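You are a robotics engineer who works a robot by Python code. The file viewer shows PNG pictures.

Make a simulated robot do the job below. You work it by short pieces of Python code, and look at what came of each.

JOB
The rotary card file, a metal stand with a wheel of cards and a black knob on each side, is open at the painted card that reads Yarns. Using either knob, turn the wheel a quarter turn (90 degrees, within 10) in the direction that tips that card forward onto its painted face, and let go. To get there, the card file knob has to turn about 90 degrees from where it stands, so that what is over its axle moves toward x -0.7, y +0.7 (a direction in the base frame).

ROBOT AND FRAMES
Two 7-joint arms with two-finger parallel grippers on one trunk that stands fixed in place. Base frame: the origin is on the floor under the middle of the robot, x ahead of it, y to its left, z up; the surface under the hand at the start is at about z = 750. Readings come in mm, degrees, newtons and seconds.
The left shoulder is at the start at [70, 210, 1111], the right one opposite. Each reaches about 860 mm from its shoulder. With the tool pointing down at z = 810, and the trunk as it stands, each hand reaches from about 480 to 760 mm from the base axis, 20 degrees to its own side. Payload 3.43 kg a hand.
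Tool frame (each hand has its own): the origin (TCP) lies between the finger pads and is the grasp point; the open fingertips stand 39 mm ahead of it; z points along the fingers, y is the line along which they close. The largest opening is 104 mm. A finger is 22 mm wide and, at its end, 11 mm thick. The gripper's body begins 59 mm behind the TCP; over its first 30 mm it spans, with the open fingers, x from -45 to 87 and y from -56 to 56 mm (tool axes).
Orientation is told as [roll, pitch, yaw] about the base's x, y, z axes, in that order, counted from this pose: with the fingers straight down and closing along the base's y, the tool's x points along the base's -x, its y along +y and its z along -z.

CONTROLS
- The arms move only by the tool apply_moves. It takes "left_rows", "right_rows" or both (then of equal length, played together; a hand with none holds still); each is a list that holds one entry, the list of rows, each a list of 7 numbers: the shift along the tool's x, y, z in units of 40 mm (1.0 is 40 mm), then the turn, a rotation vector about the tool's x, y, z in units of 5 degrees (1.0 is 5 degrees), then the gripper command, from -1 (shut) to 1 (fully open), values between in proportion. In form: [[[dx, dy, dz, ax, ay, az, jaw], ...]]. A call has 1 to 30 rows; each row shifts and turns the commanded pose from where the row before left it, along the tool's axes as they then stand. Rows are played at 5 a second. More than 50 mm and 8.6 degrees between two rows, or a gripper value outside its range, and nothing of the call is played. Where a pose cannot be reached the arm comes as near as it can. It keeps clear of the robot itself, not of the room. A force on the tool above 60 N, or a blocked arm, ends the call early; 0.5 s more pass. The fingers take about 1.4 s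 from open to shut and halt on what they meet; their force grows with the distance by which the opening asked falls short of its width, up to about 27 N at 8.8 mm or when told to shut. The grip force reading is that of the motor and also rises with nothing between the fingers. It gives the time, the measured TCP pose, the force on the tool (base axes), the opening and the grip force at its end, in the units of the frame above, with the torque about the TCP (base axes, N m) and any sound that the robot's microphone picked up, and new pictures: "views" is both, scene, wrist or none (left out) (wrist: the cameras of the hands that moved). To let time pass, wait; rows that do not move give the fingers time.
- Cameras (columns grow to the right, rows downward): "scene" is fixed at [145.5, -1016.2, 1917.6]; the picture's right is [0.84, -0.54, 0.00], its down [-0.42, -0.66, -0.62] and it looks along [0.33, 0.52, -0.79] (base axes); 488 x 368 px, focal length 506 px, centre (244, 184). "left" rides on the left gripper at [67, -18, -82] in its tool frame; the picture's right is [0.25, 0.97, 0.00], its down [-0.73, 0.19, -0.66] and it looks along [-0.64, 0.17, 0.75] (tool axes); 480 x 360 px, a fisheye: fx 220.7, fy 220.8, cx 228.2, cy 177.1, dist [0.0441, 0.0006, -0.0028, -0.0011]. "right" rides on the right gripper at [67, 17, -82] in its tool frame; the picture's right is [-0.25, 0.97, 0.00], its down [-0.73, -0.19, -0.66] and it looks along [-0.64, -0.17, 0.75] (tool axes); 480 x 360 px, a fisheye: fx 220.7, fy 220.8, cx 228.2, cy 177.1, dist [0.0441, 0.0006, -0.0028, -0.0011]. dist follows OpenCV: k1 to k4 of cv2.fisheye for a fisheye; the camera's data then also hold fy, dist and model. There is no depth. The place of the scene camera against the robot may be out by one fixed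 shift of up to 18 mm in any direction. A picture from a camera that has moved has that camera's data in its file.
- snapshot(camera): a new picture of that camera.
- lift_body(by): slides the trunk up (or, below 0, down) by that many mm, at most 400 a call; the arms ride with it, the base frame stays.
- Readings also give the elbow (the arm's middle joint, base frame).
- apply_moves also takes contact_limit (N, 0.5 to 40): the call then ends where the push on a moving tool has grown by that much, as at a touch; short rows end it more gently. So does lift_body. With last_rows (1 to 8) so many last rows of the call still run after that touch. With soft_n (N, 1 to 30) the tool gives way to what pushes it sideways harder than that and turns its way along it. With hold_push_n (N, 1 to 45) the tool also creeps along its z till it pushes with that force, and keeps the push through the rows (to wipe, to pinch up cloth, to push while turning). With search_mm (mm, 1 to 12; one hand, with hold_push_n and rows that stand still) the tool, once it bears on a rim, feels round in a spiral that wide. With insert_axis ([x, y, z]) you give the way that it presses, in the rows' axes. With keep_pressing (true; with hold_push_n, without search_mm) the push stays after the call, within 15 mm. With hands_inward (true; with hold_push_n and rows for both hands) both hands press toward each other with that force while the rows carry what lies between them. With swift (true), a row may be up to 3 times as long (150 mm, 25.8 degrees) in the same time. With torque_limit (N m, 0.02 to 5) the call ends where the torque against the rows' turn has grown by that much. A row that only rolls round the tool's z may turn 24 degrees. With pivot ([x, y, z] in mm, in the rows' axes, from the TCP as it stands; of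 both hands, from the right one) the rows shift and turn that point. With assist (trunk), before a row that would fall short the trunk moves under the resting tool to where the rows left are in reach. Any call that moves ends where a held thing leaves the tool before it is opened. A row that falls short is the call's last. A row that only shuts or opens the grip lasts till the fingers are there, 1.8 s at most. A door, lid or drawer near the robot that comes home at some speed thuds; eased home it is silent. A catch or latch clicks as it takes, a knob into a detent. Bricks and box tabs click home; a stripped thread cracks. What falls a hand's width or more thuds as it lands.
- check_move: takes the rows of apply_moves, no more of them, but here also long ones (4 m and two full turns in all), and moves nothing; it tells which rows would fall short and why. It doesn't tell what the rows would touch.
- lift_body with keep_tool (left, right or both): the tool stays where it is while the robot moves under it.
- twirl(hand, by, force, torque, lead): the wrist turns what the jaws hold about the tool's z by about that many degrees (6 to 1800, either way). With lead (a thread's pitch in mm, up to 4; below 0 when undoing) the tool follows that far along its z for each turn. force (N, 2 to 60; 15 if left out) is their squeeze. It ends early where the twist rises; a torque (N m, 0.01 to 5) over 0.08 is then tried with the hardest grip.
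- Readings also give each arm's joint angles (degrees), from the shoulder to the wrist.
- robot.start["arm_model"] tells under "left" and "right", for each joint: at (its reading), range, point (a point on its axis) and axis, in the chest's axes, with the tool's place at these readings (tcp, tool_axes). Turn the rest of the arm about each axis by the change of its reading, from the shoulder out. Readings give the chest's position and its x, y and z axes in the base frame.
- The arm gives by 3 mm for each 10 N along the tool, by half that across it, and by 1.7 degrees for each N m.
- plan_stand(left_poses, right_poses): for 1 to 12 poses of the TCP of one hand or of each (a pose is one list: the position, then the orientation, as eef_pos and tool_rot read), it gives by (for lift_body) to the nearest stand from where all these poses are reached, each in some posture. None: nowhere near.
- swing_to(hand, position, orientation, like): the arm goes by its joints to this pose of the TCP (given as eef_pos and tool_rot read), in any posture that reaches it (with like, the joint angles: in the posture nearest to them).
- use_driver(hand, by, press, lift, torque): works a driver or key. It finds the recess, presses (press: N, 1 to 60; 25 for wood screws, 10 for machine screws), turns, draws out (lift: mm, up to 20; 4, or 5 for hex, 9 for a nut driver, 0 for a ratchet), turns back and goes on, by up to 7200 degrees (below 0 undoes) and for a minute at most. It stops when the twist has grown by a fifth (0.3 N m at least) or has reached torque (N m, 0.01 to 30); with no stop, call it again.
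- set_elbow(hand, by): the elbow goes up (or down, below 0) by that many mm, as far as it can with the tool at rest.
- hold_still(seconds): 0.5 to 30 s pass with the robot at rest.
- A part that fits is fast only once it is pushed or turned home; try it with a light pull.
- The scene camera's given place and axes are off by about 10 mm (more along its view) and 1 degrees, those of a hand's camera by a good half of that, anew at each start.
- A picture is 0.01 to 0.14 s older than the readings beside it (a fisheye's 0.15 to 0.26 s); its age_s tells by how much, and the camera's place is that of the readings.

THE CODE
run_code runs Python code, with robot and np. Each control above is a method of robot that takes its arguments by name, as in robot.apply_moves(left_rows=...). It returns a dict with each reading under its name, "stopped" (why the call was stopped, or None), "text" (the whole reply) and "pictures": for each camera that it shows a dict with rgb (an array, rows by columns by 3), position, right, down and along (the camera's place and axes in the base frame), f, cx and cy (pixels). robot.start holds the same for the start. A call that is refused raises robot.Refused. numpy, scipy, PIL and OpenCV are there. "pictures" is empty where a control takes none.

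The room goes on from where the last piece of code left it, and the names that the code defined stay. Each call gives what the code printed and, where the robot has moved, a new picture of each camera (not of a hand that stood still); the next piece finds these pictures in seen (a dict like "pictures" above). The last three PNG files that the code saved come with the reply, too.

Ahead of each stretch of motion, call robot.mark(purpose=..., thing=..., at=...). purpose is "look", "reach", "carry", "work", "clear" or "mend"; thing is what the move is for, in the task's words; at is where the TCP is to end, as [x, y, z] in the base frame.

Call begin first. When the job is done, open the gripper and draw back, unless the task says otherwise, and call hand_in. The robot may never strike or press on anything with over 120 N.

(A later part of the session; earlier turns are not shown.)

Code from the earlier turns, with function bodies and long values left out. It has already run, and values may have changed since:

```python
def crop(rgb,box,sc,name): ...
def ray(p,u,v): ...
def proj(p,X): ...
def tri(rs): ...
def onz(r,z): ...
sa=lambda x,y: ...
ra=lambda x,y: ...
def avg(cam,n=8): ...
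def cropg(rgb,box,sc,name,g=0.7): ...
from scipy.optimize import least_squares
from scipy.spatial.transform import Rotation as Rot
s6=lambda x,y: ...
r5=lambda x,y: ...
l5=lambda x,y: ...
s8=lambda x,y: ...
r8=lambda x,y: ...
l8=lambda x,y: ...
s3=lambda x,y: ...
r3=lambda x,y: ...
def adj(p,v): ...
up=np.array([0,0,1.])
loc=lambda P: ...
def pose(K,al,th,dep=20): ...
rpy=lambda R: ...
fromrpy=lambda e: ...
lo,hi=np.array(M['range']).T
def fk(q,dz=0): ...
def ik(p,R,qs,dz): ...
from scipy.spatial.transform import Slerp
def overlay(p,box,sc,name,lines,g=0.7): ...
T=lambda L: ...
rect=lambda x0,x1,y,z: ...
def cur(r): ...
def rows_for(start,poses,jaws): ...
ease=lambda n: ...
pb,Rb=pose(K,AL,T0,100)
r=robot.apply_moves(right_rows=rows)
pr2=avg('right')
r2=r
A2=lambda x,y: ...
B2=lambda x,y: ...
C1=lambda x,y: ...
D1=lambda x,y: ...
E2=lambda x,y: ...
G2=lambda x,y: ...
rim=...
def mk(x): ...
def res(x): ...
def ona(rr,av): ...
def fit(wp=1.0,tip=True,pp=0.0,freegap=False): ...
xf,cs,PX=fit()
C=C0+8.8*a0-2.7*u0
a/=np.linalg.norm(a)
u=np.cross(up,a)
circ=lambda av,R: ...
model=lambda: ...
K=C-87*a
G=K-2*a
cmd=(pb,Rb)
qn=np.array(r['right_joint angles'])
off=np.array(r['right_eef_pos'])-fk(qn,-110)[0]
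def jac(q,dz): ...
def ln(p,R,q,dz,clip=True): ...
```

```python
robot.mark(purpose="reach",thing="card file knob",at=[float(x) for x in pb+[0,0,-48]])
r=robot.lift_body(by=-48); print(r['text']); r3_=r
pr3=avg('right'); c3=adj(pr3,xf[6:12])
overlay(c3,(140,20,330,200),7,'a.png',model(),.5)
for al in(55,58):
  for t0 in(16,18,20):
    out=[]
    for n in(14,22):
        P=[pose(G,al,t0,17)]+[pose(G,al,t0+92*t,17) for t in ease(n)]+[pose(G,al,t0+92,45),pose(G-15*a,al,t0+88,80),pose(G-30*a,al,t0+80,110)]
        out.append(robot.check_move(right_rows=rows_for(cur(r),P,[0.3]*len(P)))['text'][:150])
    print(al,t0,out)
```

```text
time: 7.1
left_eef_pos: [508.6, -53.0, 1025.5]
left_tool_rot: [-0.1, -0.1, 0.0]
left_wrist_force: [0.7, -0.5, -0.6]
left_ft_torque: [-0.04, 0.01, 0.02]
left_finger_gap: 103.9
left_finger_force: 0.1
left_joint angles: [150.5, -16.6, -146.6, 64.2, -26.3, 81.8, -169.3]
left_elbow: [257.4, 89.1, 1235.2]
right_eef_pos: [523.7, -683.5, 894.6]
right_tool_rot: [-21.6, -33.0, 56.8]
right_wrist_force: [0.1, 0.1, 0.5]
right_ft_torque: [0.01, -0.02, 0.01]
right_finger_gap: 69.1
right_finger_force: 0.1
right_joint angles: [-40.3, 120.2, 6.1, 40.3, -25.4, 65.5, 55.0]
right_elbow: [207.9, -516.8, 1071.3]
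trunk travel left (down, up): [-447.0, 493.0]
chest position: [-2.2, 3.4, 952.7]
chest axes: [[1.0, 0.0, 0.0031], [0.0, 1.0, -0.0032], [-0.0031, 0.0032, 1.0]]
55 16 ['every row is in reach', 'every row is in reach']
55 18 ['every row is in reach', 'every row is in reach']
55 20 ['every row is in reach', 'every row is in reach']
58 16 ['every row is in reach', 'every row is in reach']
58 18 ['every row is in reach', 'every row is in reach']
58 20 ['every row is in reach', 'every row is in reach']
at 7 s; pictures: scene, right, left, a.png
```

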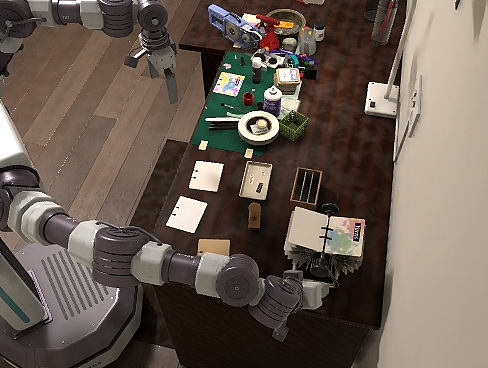

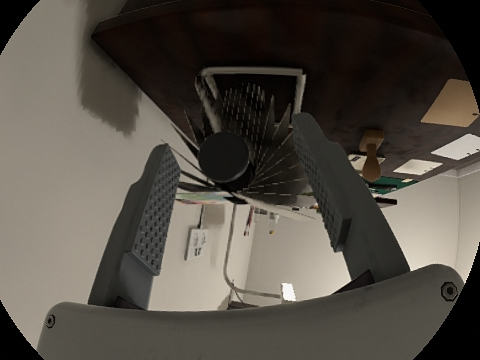

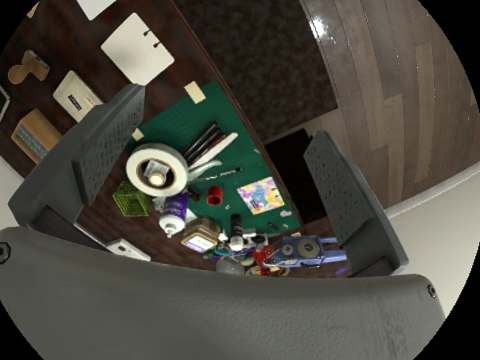

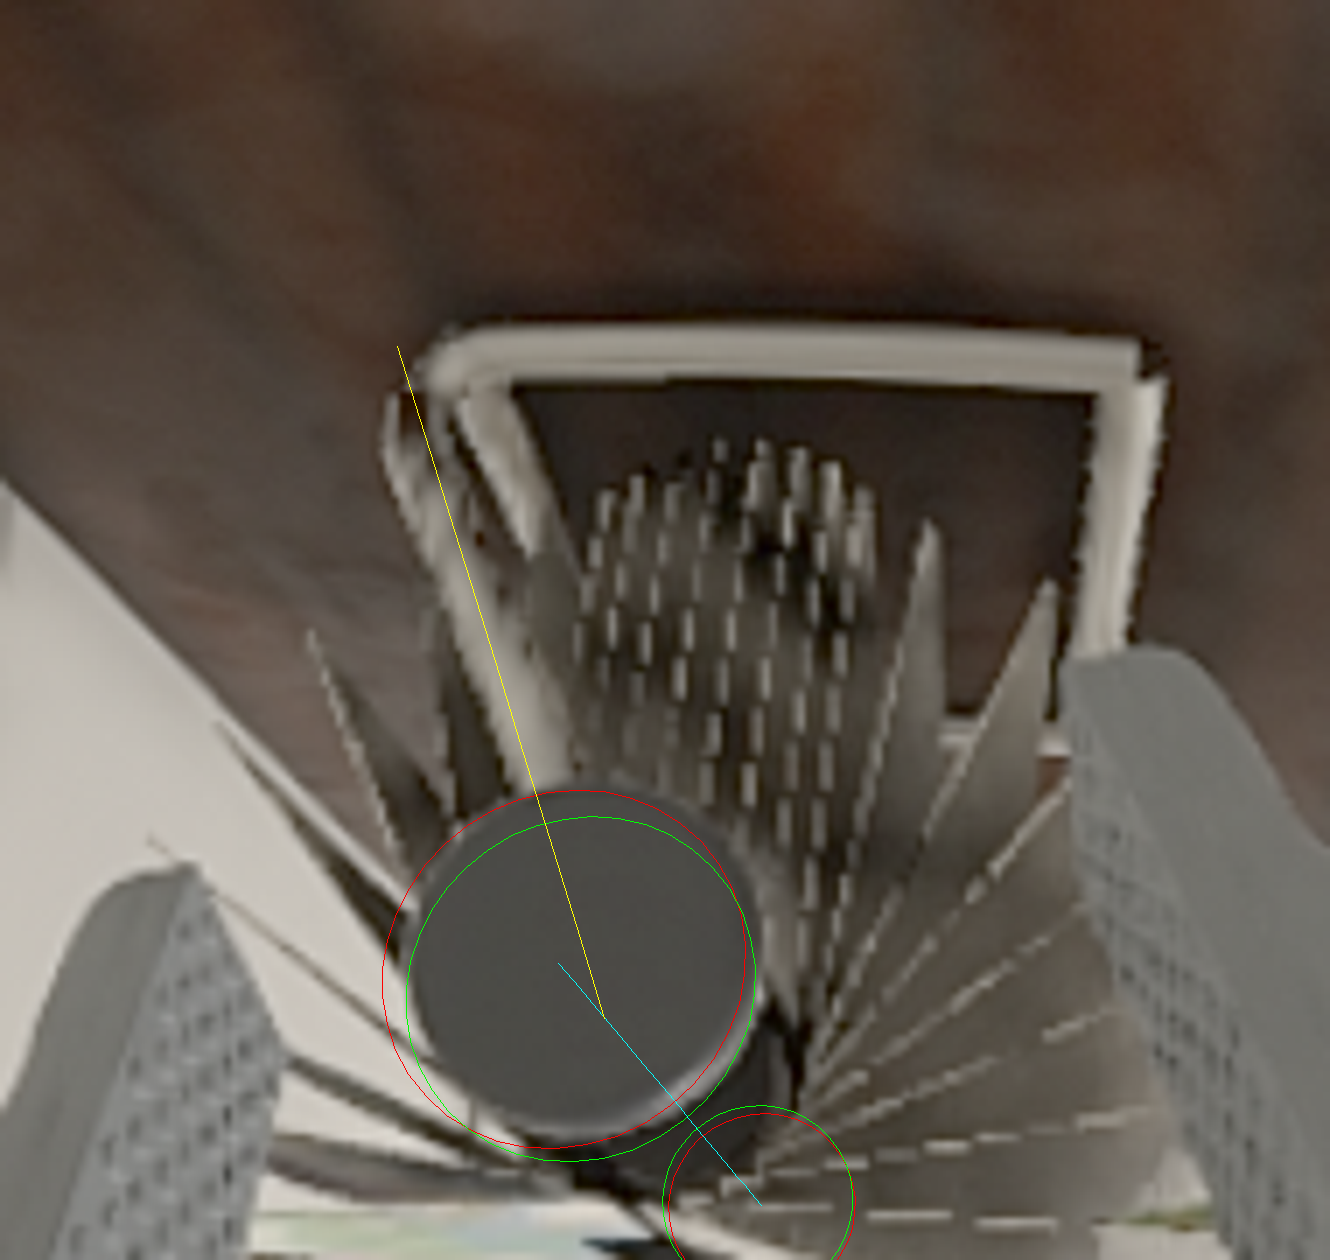

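```python
A3=lambda x,y:('r3',140+x/7-.5,20+y/7-.5)
rim3=[A3(*p) for p in[(600,786),(520,798),(455,840),(418,905),(410,980),(432,1060),(490,1120),(565,1140),(650,1118),(720,1065),(762,980),(757,890),(715,825),(660,795)]]
def cfit(c,rim,av):
    L=np.array([loc(ona(ray(c,uu,v),av)) for _,uu,v in rim])[:,[0,2]]
    f=least_squares(lambda x:np.hypot(*(L-x[:2]).T)-x[2],[0,866,22]); return f.x,f.fun.std().round(2)
def onto(p,rr):
    q=dict(p); P,R=cur(rr); q['position']=P+R@[67.2,16.8,-82]; return adj(q,xf[6:12])
for av in(-85,-88,-91):
    print(av,cfit(cs['r2'],rim,av),cfit(onto(pr2,r2),rim,av),cfit(c3,rim3,av),cfit(onto(pr3,r3_),rim3,av))
P,R=cur(r); print(R.T@(pr3['position']-P),loc(P),loc(pb+[0,0,-48]),loc(cur(r2)[0]))
print(loc(ona(ray(c3,*A3(1135,372)[1:]),-63)),loc(PX['basenf']))
```

```text
-85 (array([ -1.26, 863.31,  21.8 ]), np.float64(0.72)) (array([ -1.32, 864.02,  21.79]), np.float64(0.72)) (array([  0.78, 863.47,  21.4 ]), np.float64(0.34)) (array([  0.21, 864.2 ,  21.14]), np.float64(0.33))
-88 (array([ -0.32, 865.09,  21.4 ]), np.float64(0.7)) (array([ -0.39, 865.79,  21.39]), np.float64(0.7)) (array([  1.68, 864.35,  21.  ]), np.float64(0.33)) (array([  1.11, 865.08,  20.75]), np.float64(0.33))
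-91 (array([  0.61, 866.87,  21.  ]), np.float64(0.69)) (array([  0.55, 867.57,  20.98]), np.float64(0.69)) (array([  2.57, 865.22,  20.61]), np.float64(0.32)) (array([  2.  , 865.96,  20.35]), np.float64(0.32))
[ 68.72  17.93 -83.31] [  27.18 -153.29  894.6 ] [  30.48 -153.69  895.68] [  28.25 -154.2   943.5 ]
[ 61.01 -63.   760.01] [ 58.28 -62.35 760.72]
at 7 s; pictures: none, as the robot has not moved
```

```python
C=C+0.7*u; C[2]=865.4; K=C-87*a; G=K-2*a
AL,T0,DEP=56,17,17
pa,Ra=cur(r); pa=pa+0.5*u
pg,Rg=pose(G,AL,T0,DEP); sl=Slerp([0,1],Rot.from_matrix([Ra,Rg])); ts=ease(8)
P=[(pa+(pg-pa)*t-4*t*(1-t)*4*u,sl(t).as_matrix()) for t in ts]
JO=0.12
rows=rows_for((pa,Ra),P,[0.3+(JO-.3)*t**2 for t in ts])
c=robot.check_move(right_rows=rows)['text']; print(c); assert 'every row' in c
robot.mark(purpose="reach",thing="card file knob",at=[float(x) for x in pg])
r=robot.apply_moves(right_rows=rows); print(r['text']); print(pg,rpy(Rg)); r4=r
pr4=avg('right'); c4=onto(pr4,r)
overlay(c4,(140,40,330,220),7,'a.png',model(),.5)
P,R=cur(r); print('knob in tool',R.T@(K-P))
```

```text
every row is in reach
time: 9.2
left_eef_pos: [508.9, -53.1, 1025.2]
left_tool_rot: [-0.1, -0.1, 0.0]
left_wrist_force: [0.7, -0.7, 0.3]
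left_ft_torque: [-0.01, 0.0, 0.01]
left_finger_gap: 103.9
left_finger_force: 0.0
left_joint angles: [150.5, -16.6, -146.6, 64.2, -26.3, 81.8, -169.3]
left_elbow: [257.4, 89.1, 1235.2]
right_eef_pos: [576.5, -660.4, 877.8]
right_tool_rot: [-20.2, -32.2, 56.3]
right_wrist_force: [-0.2, 0.3, 0.4]
right_ft_torque: [0.01, 0.02, -0.01]
right_finger_gap: 57.5
right_finger_force: 0.0
right_joint angles: [-55.4, 125.0, 15.4, 31.6, -19.0, 67.6, 63.1]
right_elbow: [259.9, -494.7, 1042.7]
right joints allow a turn about the tool's z of: [130.0, -280.0]
trunk travel left (down, up): [-447.0, 493.0]
chest position: [-1.8, 3.4, 952.6]
chest axes: [[1.0, 0.0, 0.0026], [0.0, 1.0, -0.0033], [-0.0026, 0.0033, 1.0]]
[ 578.07 -660.16  878.88] [-20.24 -32.33  56.59]
knob in tool [-3.2  -1.18 18.2 ]
at 9 s; pictures: scene, right, a.png
```

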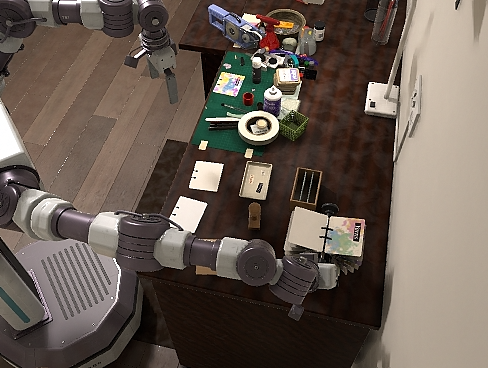

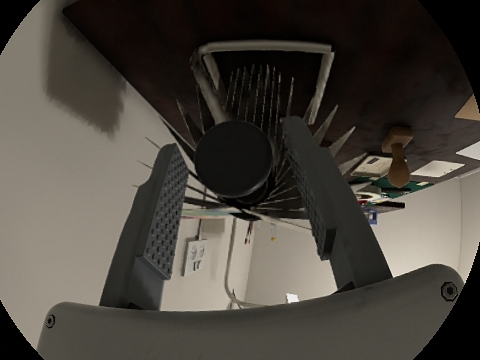

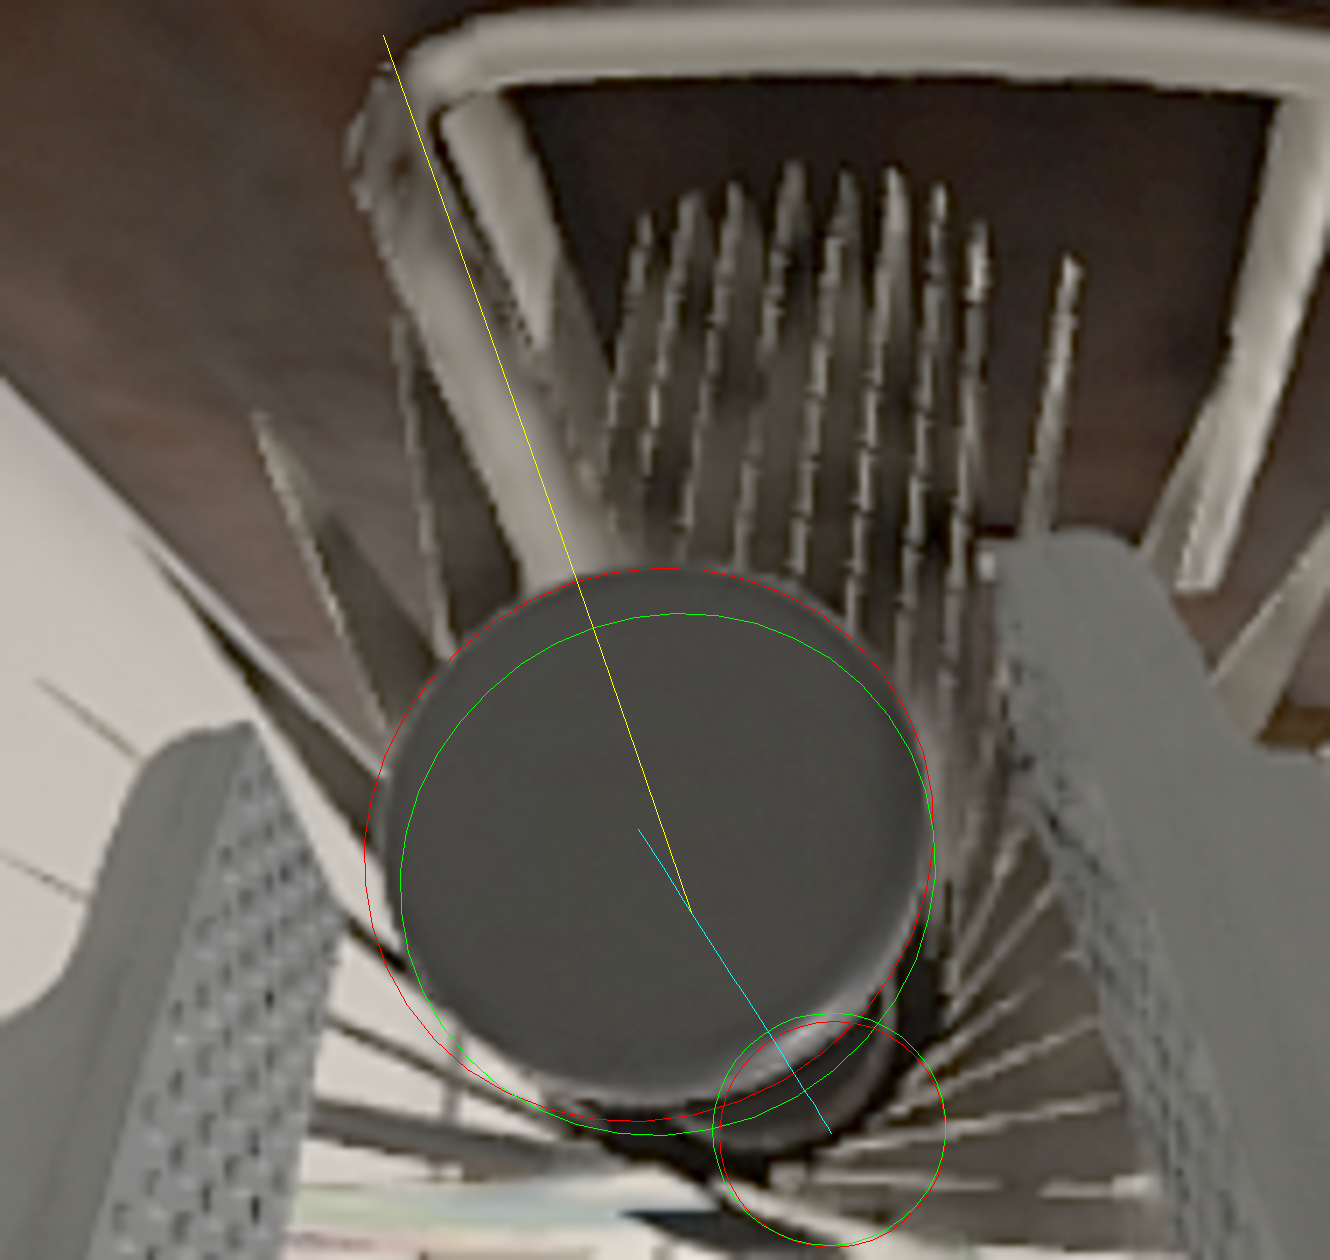

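```python
A4=lambda x,y:('r4',140+x/7-.5,40+y/7-.5)
rim4=[A4(*p) for p in[(670,565),(580,578),(500,618),(440,675),(395,755),(381,850),(405,960),(470,1048),(550,1092),(640,1107),(730,1088),(820,1035),(890,955),(928,850),(920,735),(870,648),(790,590)]]
for av in(-84,-87,-90): 
    f=cfit(c4,rim4,av); X=C+av*a+f[0][0]*u; X[2]=f[0][1]; print(av,f,R.T@(X-P))
def ony(c,uv,y):
    o_,d=ray(c,*uv[1:]); o_=R.T@(o_-P); d=R.T@d; return o_+d*(y-o_[1])/d[1]
print(ony(c4,A4(250,720),-28.75),ony(c4,A4(345,925),-28.75),ony(c4,A4(995,545),28.75))
```

```text
-84 (array([ -1.13, 862.67,  21.67]), np.float64(0.19)) [-4.06 -1.45 22.31]
-87 (array([ -0.4 , 863.61,  21.07]), np.float64(0.18)) [-2.19 -1.03 19.72]
-90 (array([  0.34, 864.55,  20.48]), np.float64(0.18)) [-0.31 -0.61 17.12]
[ 10.41 -28.75  25.72] [-10.34 -28.75  25.18] [ 7.64 28.75 31.76]
at 9 s; pictures: none, as the robot has not moved
```

```python
C[2]=864.7; K=C-87.5*a; G=K-1.5*a
for t0 in(17,18,19,20):
    out=[]
    for n in(14,22):
        Pp=[pose(G,AL,t0,10.5)]+[pose(G,AL,t0+94*t,10.5) for t in ease(n)]+[pose(G,AL,t0+92,45),pose(G-15*a,AL,t0+88,80),pose(G-30*a,AL,t0+80,110)]
        out.append(robot.check_move(right_rows=rows_for(cur(r),Pp,[0.1]*len(Pp)))['text'][:150])
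    print(t0,out,R.T@(Pp[0][0]-P))
```

```text
17 ['every row is in reach', 'every row is in reach'] [-1.13 -1.    7.14]
18 ['every row is in reach', 'every row is in reach'] [-1.13 -0.85  7.14]
19 ['every row is in reach', 'every row is in reach'] [-1.13 -0.7   7.15]
20 ['every row is in reach', 'every row is in reach'] [-1.12 -0.55  7.15]
at 9 s; pictures: scene
```

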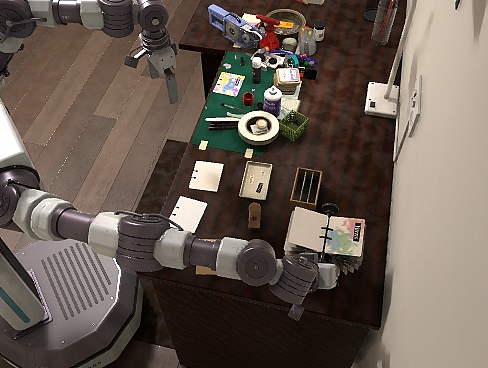

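```python
T0=18.5
Rg=pose(G,AL,T0)[1]; pg=P+R@[-0.6,-0.3,7.0]; sl=Slerp([0,1],Rot.from_matrix([R,Rg]))
Pp=[(P+(pg-P)*t,sl(t).as_matrix()) for t in(.55,1,1,1)]
rows=rows_for((P,R),Pp,[0.04,-0.05,-0.2,-1]); rows[0][2][:6]=[0.]*6; rows[0][3][:6]=[0.]*6
robot.mark(purpose="reach",thing="card file knob",at=[float(x) for x in pg])
r=robot.apply_moves(right_rows=rows); r5_=r
show=lambda r:print('\n'.join(l for l in r['text'].split('\n') if not l.startswith('left')))
show(r)
pr5=avg('right'); c5=onto(pr5,r); ps5=avg('scene')
overlay(c5,(140,40,330,220),7,'a.png',[(circ(-87.5,20.8),'red')],.5)
P,R=cur(r); print('knob in tool',R.T@(K-P), 'axle in tool',R.T@a)
```

```text
time: 11.7
right_eef_pos: [580.6, -661.0, 872.1]
right_tool_rot: [-21.6, -32.0, 57.6]
right_wrist_force: [1.7, 0.6, 0.0]
right_mean force: [0.52, 0.37, 0.05]
right_ft_torque: [0.01, 0.03, 0.06]
right_finger_gap: 41.9
right_finger_force: 25.3
right_joint angles: [-55.8, 124.5, 16.4, 32.6, -18.3, 65.8, 62.4]
right_elbow: [258.9, -499.4, 1047.3]
right joints allow a turn about the tool's z of: [130.0, -280.0]
trunk travel left (down, up): [-447.0, 493.0]
chest position: [-2.1, 3.2, 952.5]
chest axes: [[1.0, 0.0001, 0.0021], [-0.0001, 1.0, -0.0029], [-0.0021, 0.0029, 1.0]]
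knob in tool [-3.92  0.62 11.78] axle in tool [-0.83 -0.01  0.56]
at 12 s; pictures: scene, right, a.png
```

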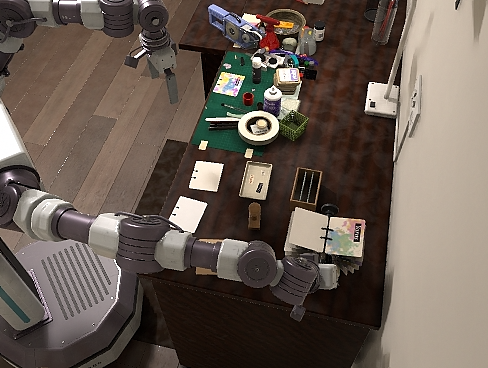

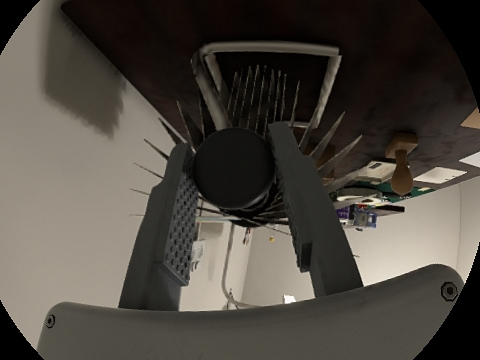

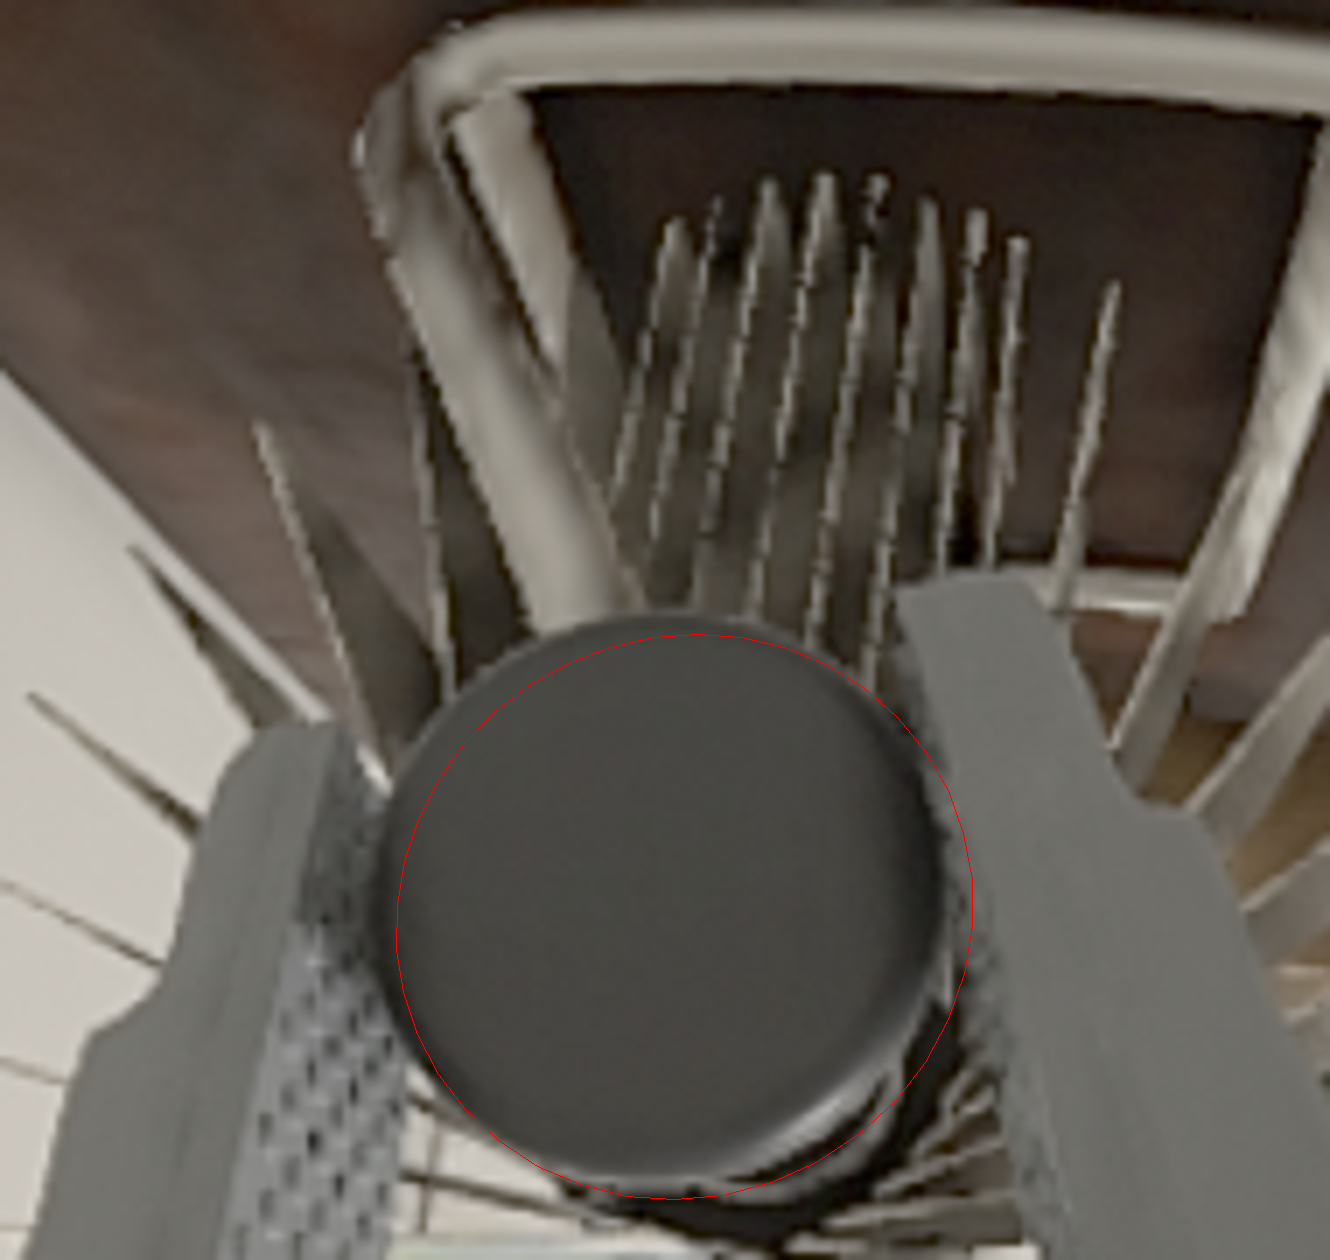

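```python
rim5=[A4(*p) for p in[(670,610),(580,624),(500,662),(440,715),(393,795),(372,900),(392,1020),(455,1115),(550,1172),(650,1186),(750,1160),(840,1100),(910,1010),(945,900),(928,775),(875,693),(790,635)]]
for av in(-84,-87,-90): 
    f=cfit(c5,rim5,av); X=C+av*a+f[0][0]*u; X[2]=f[0][1]; print(av,f,R.T@(X-P))
print(ony(c5,A4(346,718),-21),ony(c5,A4(897,590),21))
for rr in(r4,r5_): print(cur(rr)[1].T@a)
# axle heading from the stand's side bar, seen in the hand camera
for c,pts in((c4,[A4(520,50),A4(1300,62)]),(c5,[A4(540,50),A4(1300,78)]),(c3,[A3(500,355),A3(1130,368)])):
    L=[loc(onz(ray(c,*p[1:]),759.5)) for p in pts]; print(L,np.degrees((L[1][1]-L[0][1])/(L[1][0]-L[0][0])))
```

```text
-84 (array([ -3.16, 862.39,  21.91]), np.float64(0.27)) [-5.03 -1.68 16.36]
-87 (array([ -2.46, 863.19,  21.29]), np.float64(0.26)) [-3.09 -1.25 13.88]
-90 (array([ -1.76, 863.98,  20.68]), np.float64(0.25)) [-1.15 -0.81 11.4 ]
[  9.52 -21.    24.42] [ 4.45 21.   34.08]
[-0.83  0.    0.56]
[-0.83 -0.01  0.56]
[array([-35.72, -62.71, 759.5 ]), array([ 55.06, -62.2 , 759.5 ])] 0.3203482983520895
[array([-36.52, -64.74, 759.5 ]), array([ 48.48, -64.58, 759.5 ])] 0.10689433999557199
[array([-36.88, -62.85, 759.5 ]), array([ 59.55, -63.22, 759.5 ])] -0.2166669798462505
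at 12 s; pictures: none, as the robot has not moved
```

```python
piv=[-2.2,0.0,12.7]; w=np.array([0.829,0.003,-0.559]); w/=np.linalg.norm(w)
print('top moves toward',np.cross(R@w,up))
Pst,Rst=cur(r)
turn=lambda steps:[[[0.,0.,0.]+[float(x) for x in w*s/5]+[-1.] for s in steps]]
Rend=Rst@Rot.from_rotvec(w*np.pi/2).as_matrix(); Pend=Pst+Rst@piv-Rend@piv
robot.mark(purpose="work",thing="card file knob",at=[float(x) for x in Pend])
r=robot.apply_moves(right_rows=turn([1.5,3,4.5]+[5]*9+[4,2]),pivot=piv,contact_limit=15); show(r); r6=r
def rep(r):
    P,R=cur(r); v=np.degrees(Rot.from_matrix(R@Rst.T).as_rotvec()); print('turned',v@-a,v@u,v@up,'pivot',loc(P+R@piv),'was',loc(Pst+Rst@piv))
rep(r)
pr6=avg('right'); ps6=avg('scene')
cropg(pr6['rgb'],(60,0,420,320),4,'a.png',.55); cropg(ps6['rgb'],(200,180,400,350),6,'b.png')
```

```text
top moves toward [-0.71  0.7   0.  ]
time: 15.6
right_eef_pos: [576.7, -654.8, 867.7]
right_tool_rot: [-80.0, -6.0, 78.7]
right_wrist_force: [-0.2, -0.8, -0.6]
right_ft_torque: [-0.07, 0.19, 0.06]
right_finger_gap: 41.9
right_finger_force: 25.5
right_joint angles: [0.7, 93.3, -15.6, 85.4, 4.0, -4.7, 11.7]
right_elbow: [100.9, -567.9, 963.0]
right joints allow a turn about the tool's z of: [160.0, -250.0]
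trunk travel left (down, up): [-447.0, 493.0]
chest position: [-3.3, 2.5, 953.6]
chest axes: [[1.0, -0.0001, 0.003], [0.0001, 1.0, -0.0027], [-0.003, 0.0027, 1.0]]
turned 60.17589841448362 0.36060304411288235 -0.05000278566281752 pivot [ -0.27 -86.77 865.74] was [ -1.13 -88.41 863.25]
at 16 s; pictures: scene, right, a.png, b.png
```

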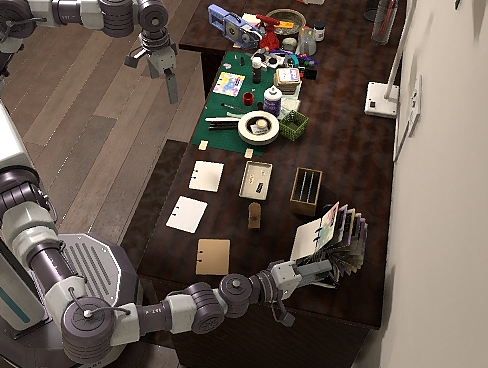

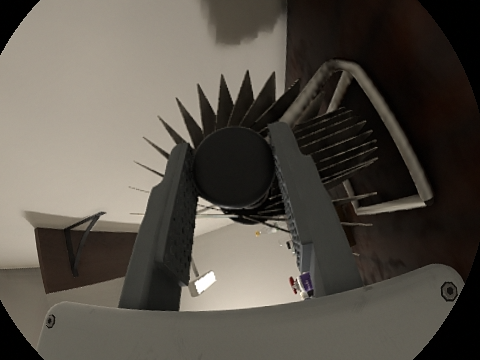

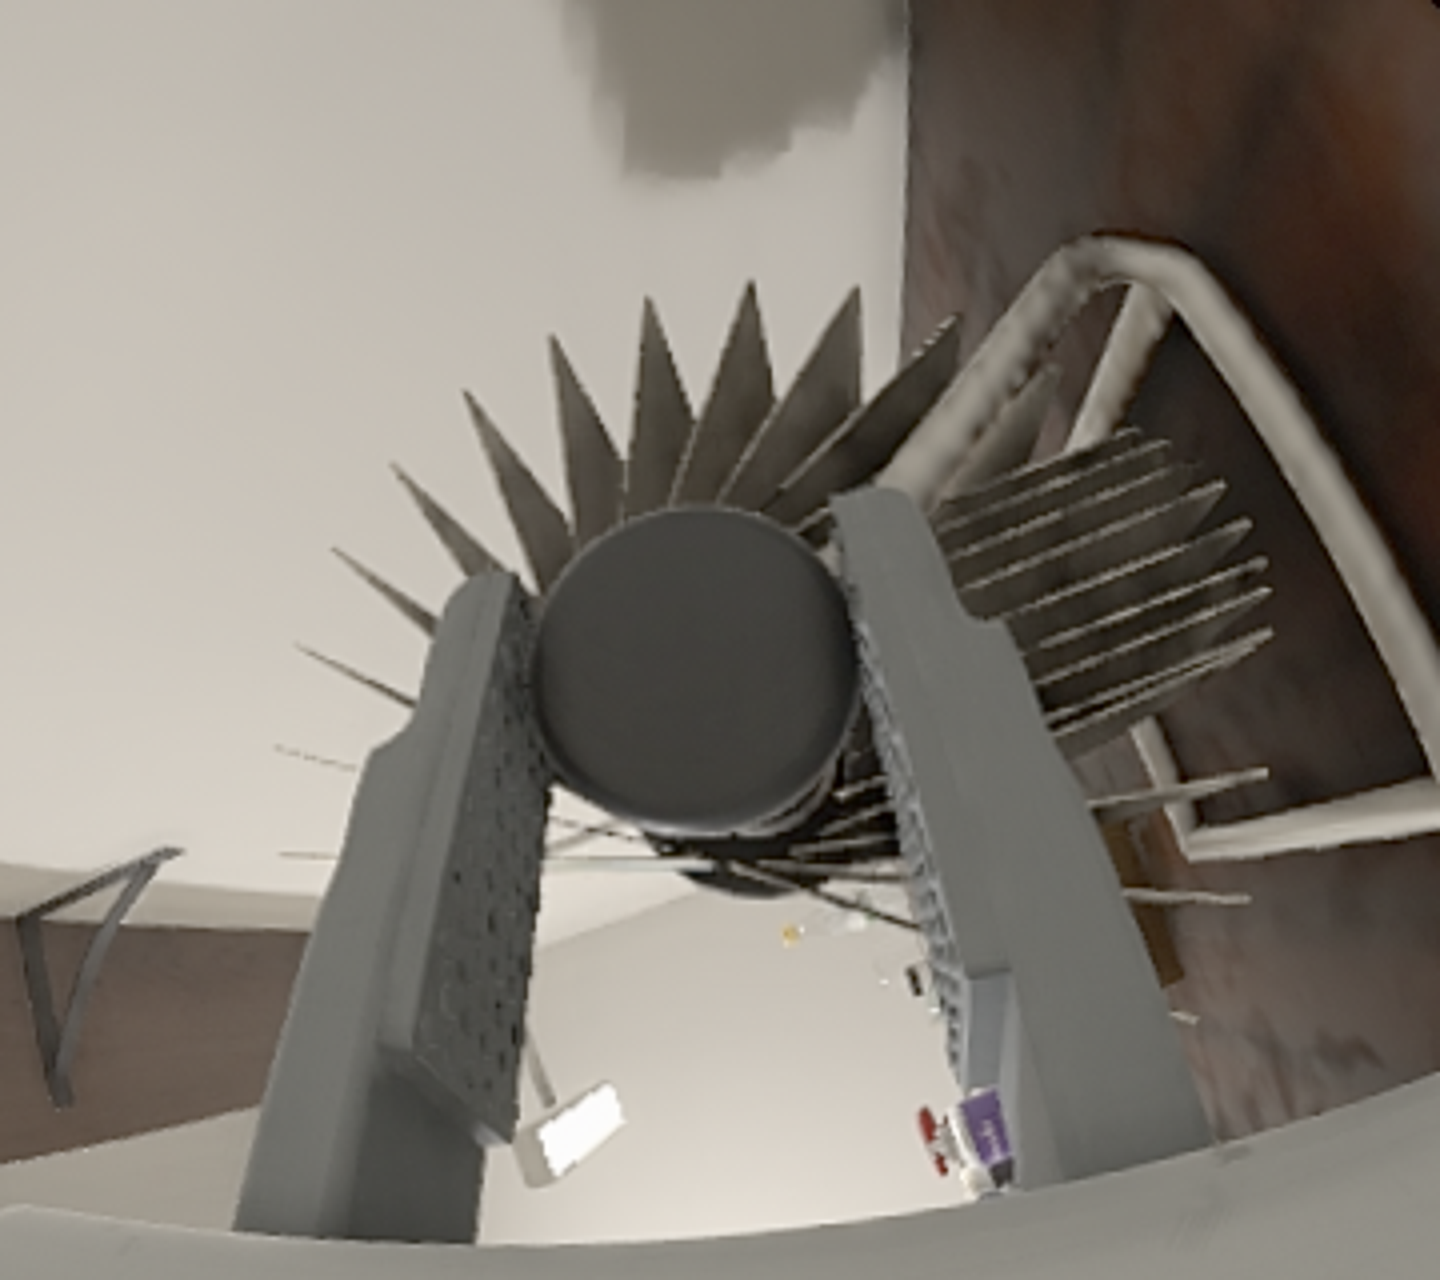

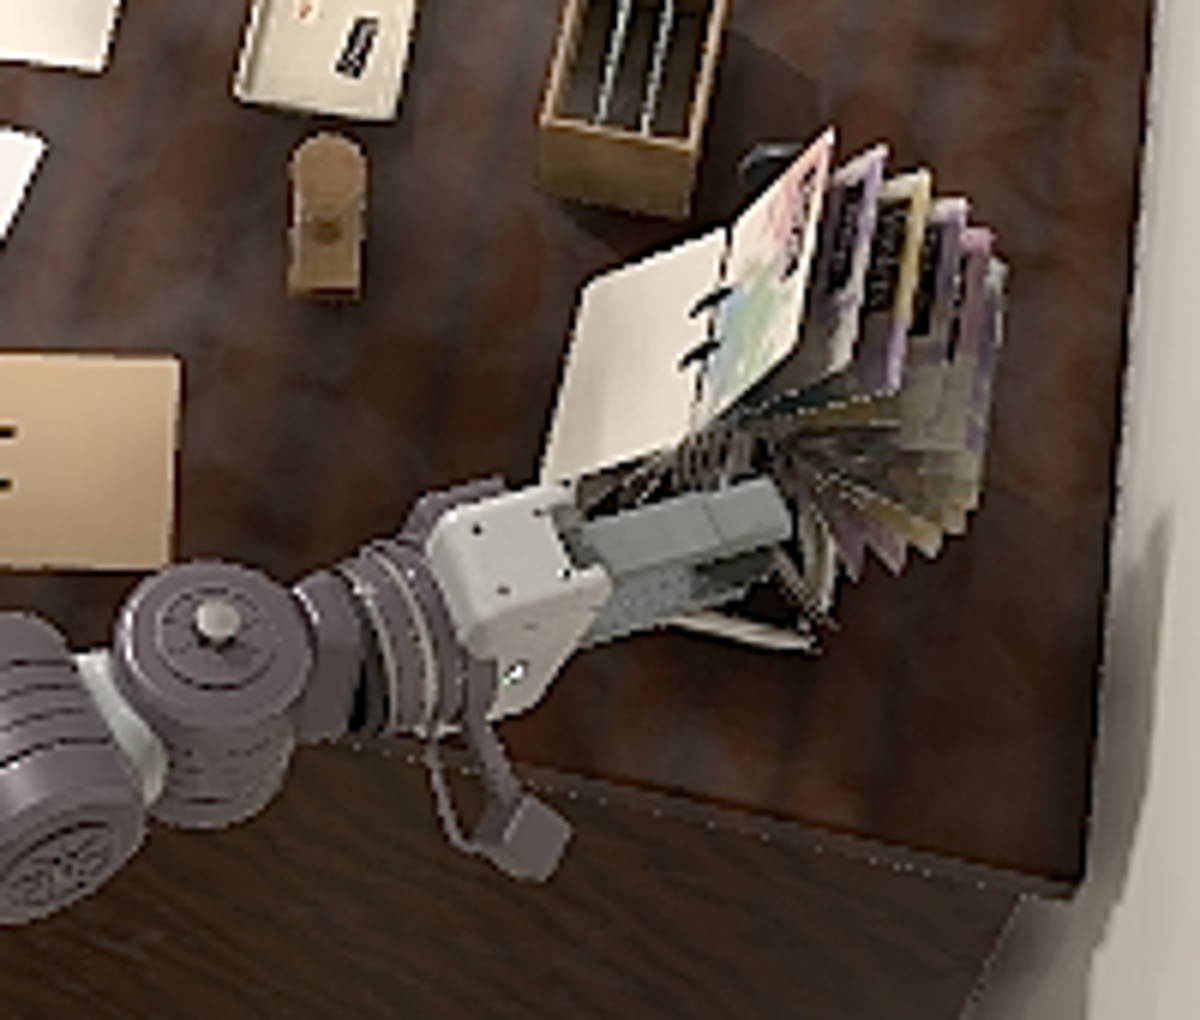

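```python
steps=[2,4,5,5,5,4.5,3,1.5]
P,R=cur(r); Pp=[]
for s in np.cumsum(steps):
    Q=R@Rot.from_rotvec(w*np.radians(s)).as_matrix(); Pp.append((P+R@piv-Q@piv,Q))
c=robot.check_move(right_rows=rows_for((P,R),Pp,[-1]*len(Pp)))['text']; print(c); assert 'every row' in c
r=robot.apply_moves(right_rows=turn(steps),pivot=piv,contact_limit=12); show(r); r7=r; rep(r)
pr7=avg('right'); ps7=avg('scene')
cropg(pr7['rgb'],(60,0,420,320),4,'a.png',.55); cropg(ps7['rgb'],(200,180,400,350),6,'b.png'); cropg(pr5['rgb'],(60,0,420,320),4,'c.png',.55)
```

```text
every row is in reach
time: 18.2
right_eef_pos: [577.9, -654.3, 861.1]
right_tool_rot: [-104.9, 10.9, 77.8]
right_wrist_force: [1.3, -0.6, -0.6]
right_ft_torque: [-0.22, 0.33, -0.11]
right_finger_gap: 41.9
right_finger_force: 25.6
right_joint angles: [6.7, 75.1, -19.8, 77.1, 29.6, 4.4, -21.8]
right_elbow: [111.3, -549.2, 855.3]
right joints allow a turn about the tool's z of: [290.0, -160.0]
trunk travel left (down, up): [-447.0, 493.0]
chest position: [-2.9, 2.4, 953.6]
chest axes: [[1.0, 0.0, 0.0026], [0.0, 1.0, -0.0026], [-0.0026, 0.0026, 1.0]]
turned 90.1722079487827 0.6773574489408595 0.27591148640113144 pivot [ -0.53 -85.54 863.89] was [ -1.13 -88.41 863.25]
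at 19 s; pictures: scene, right, a.png, b.png, c.png
```

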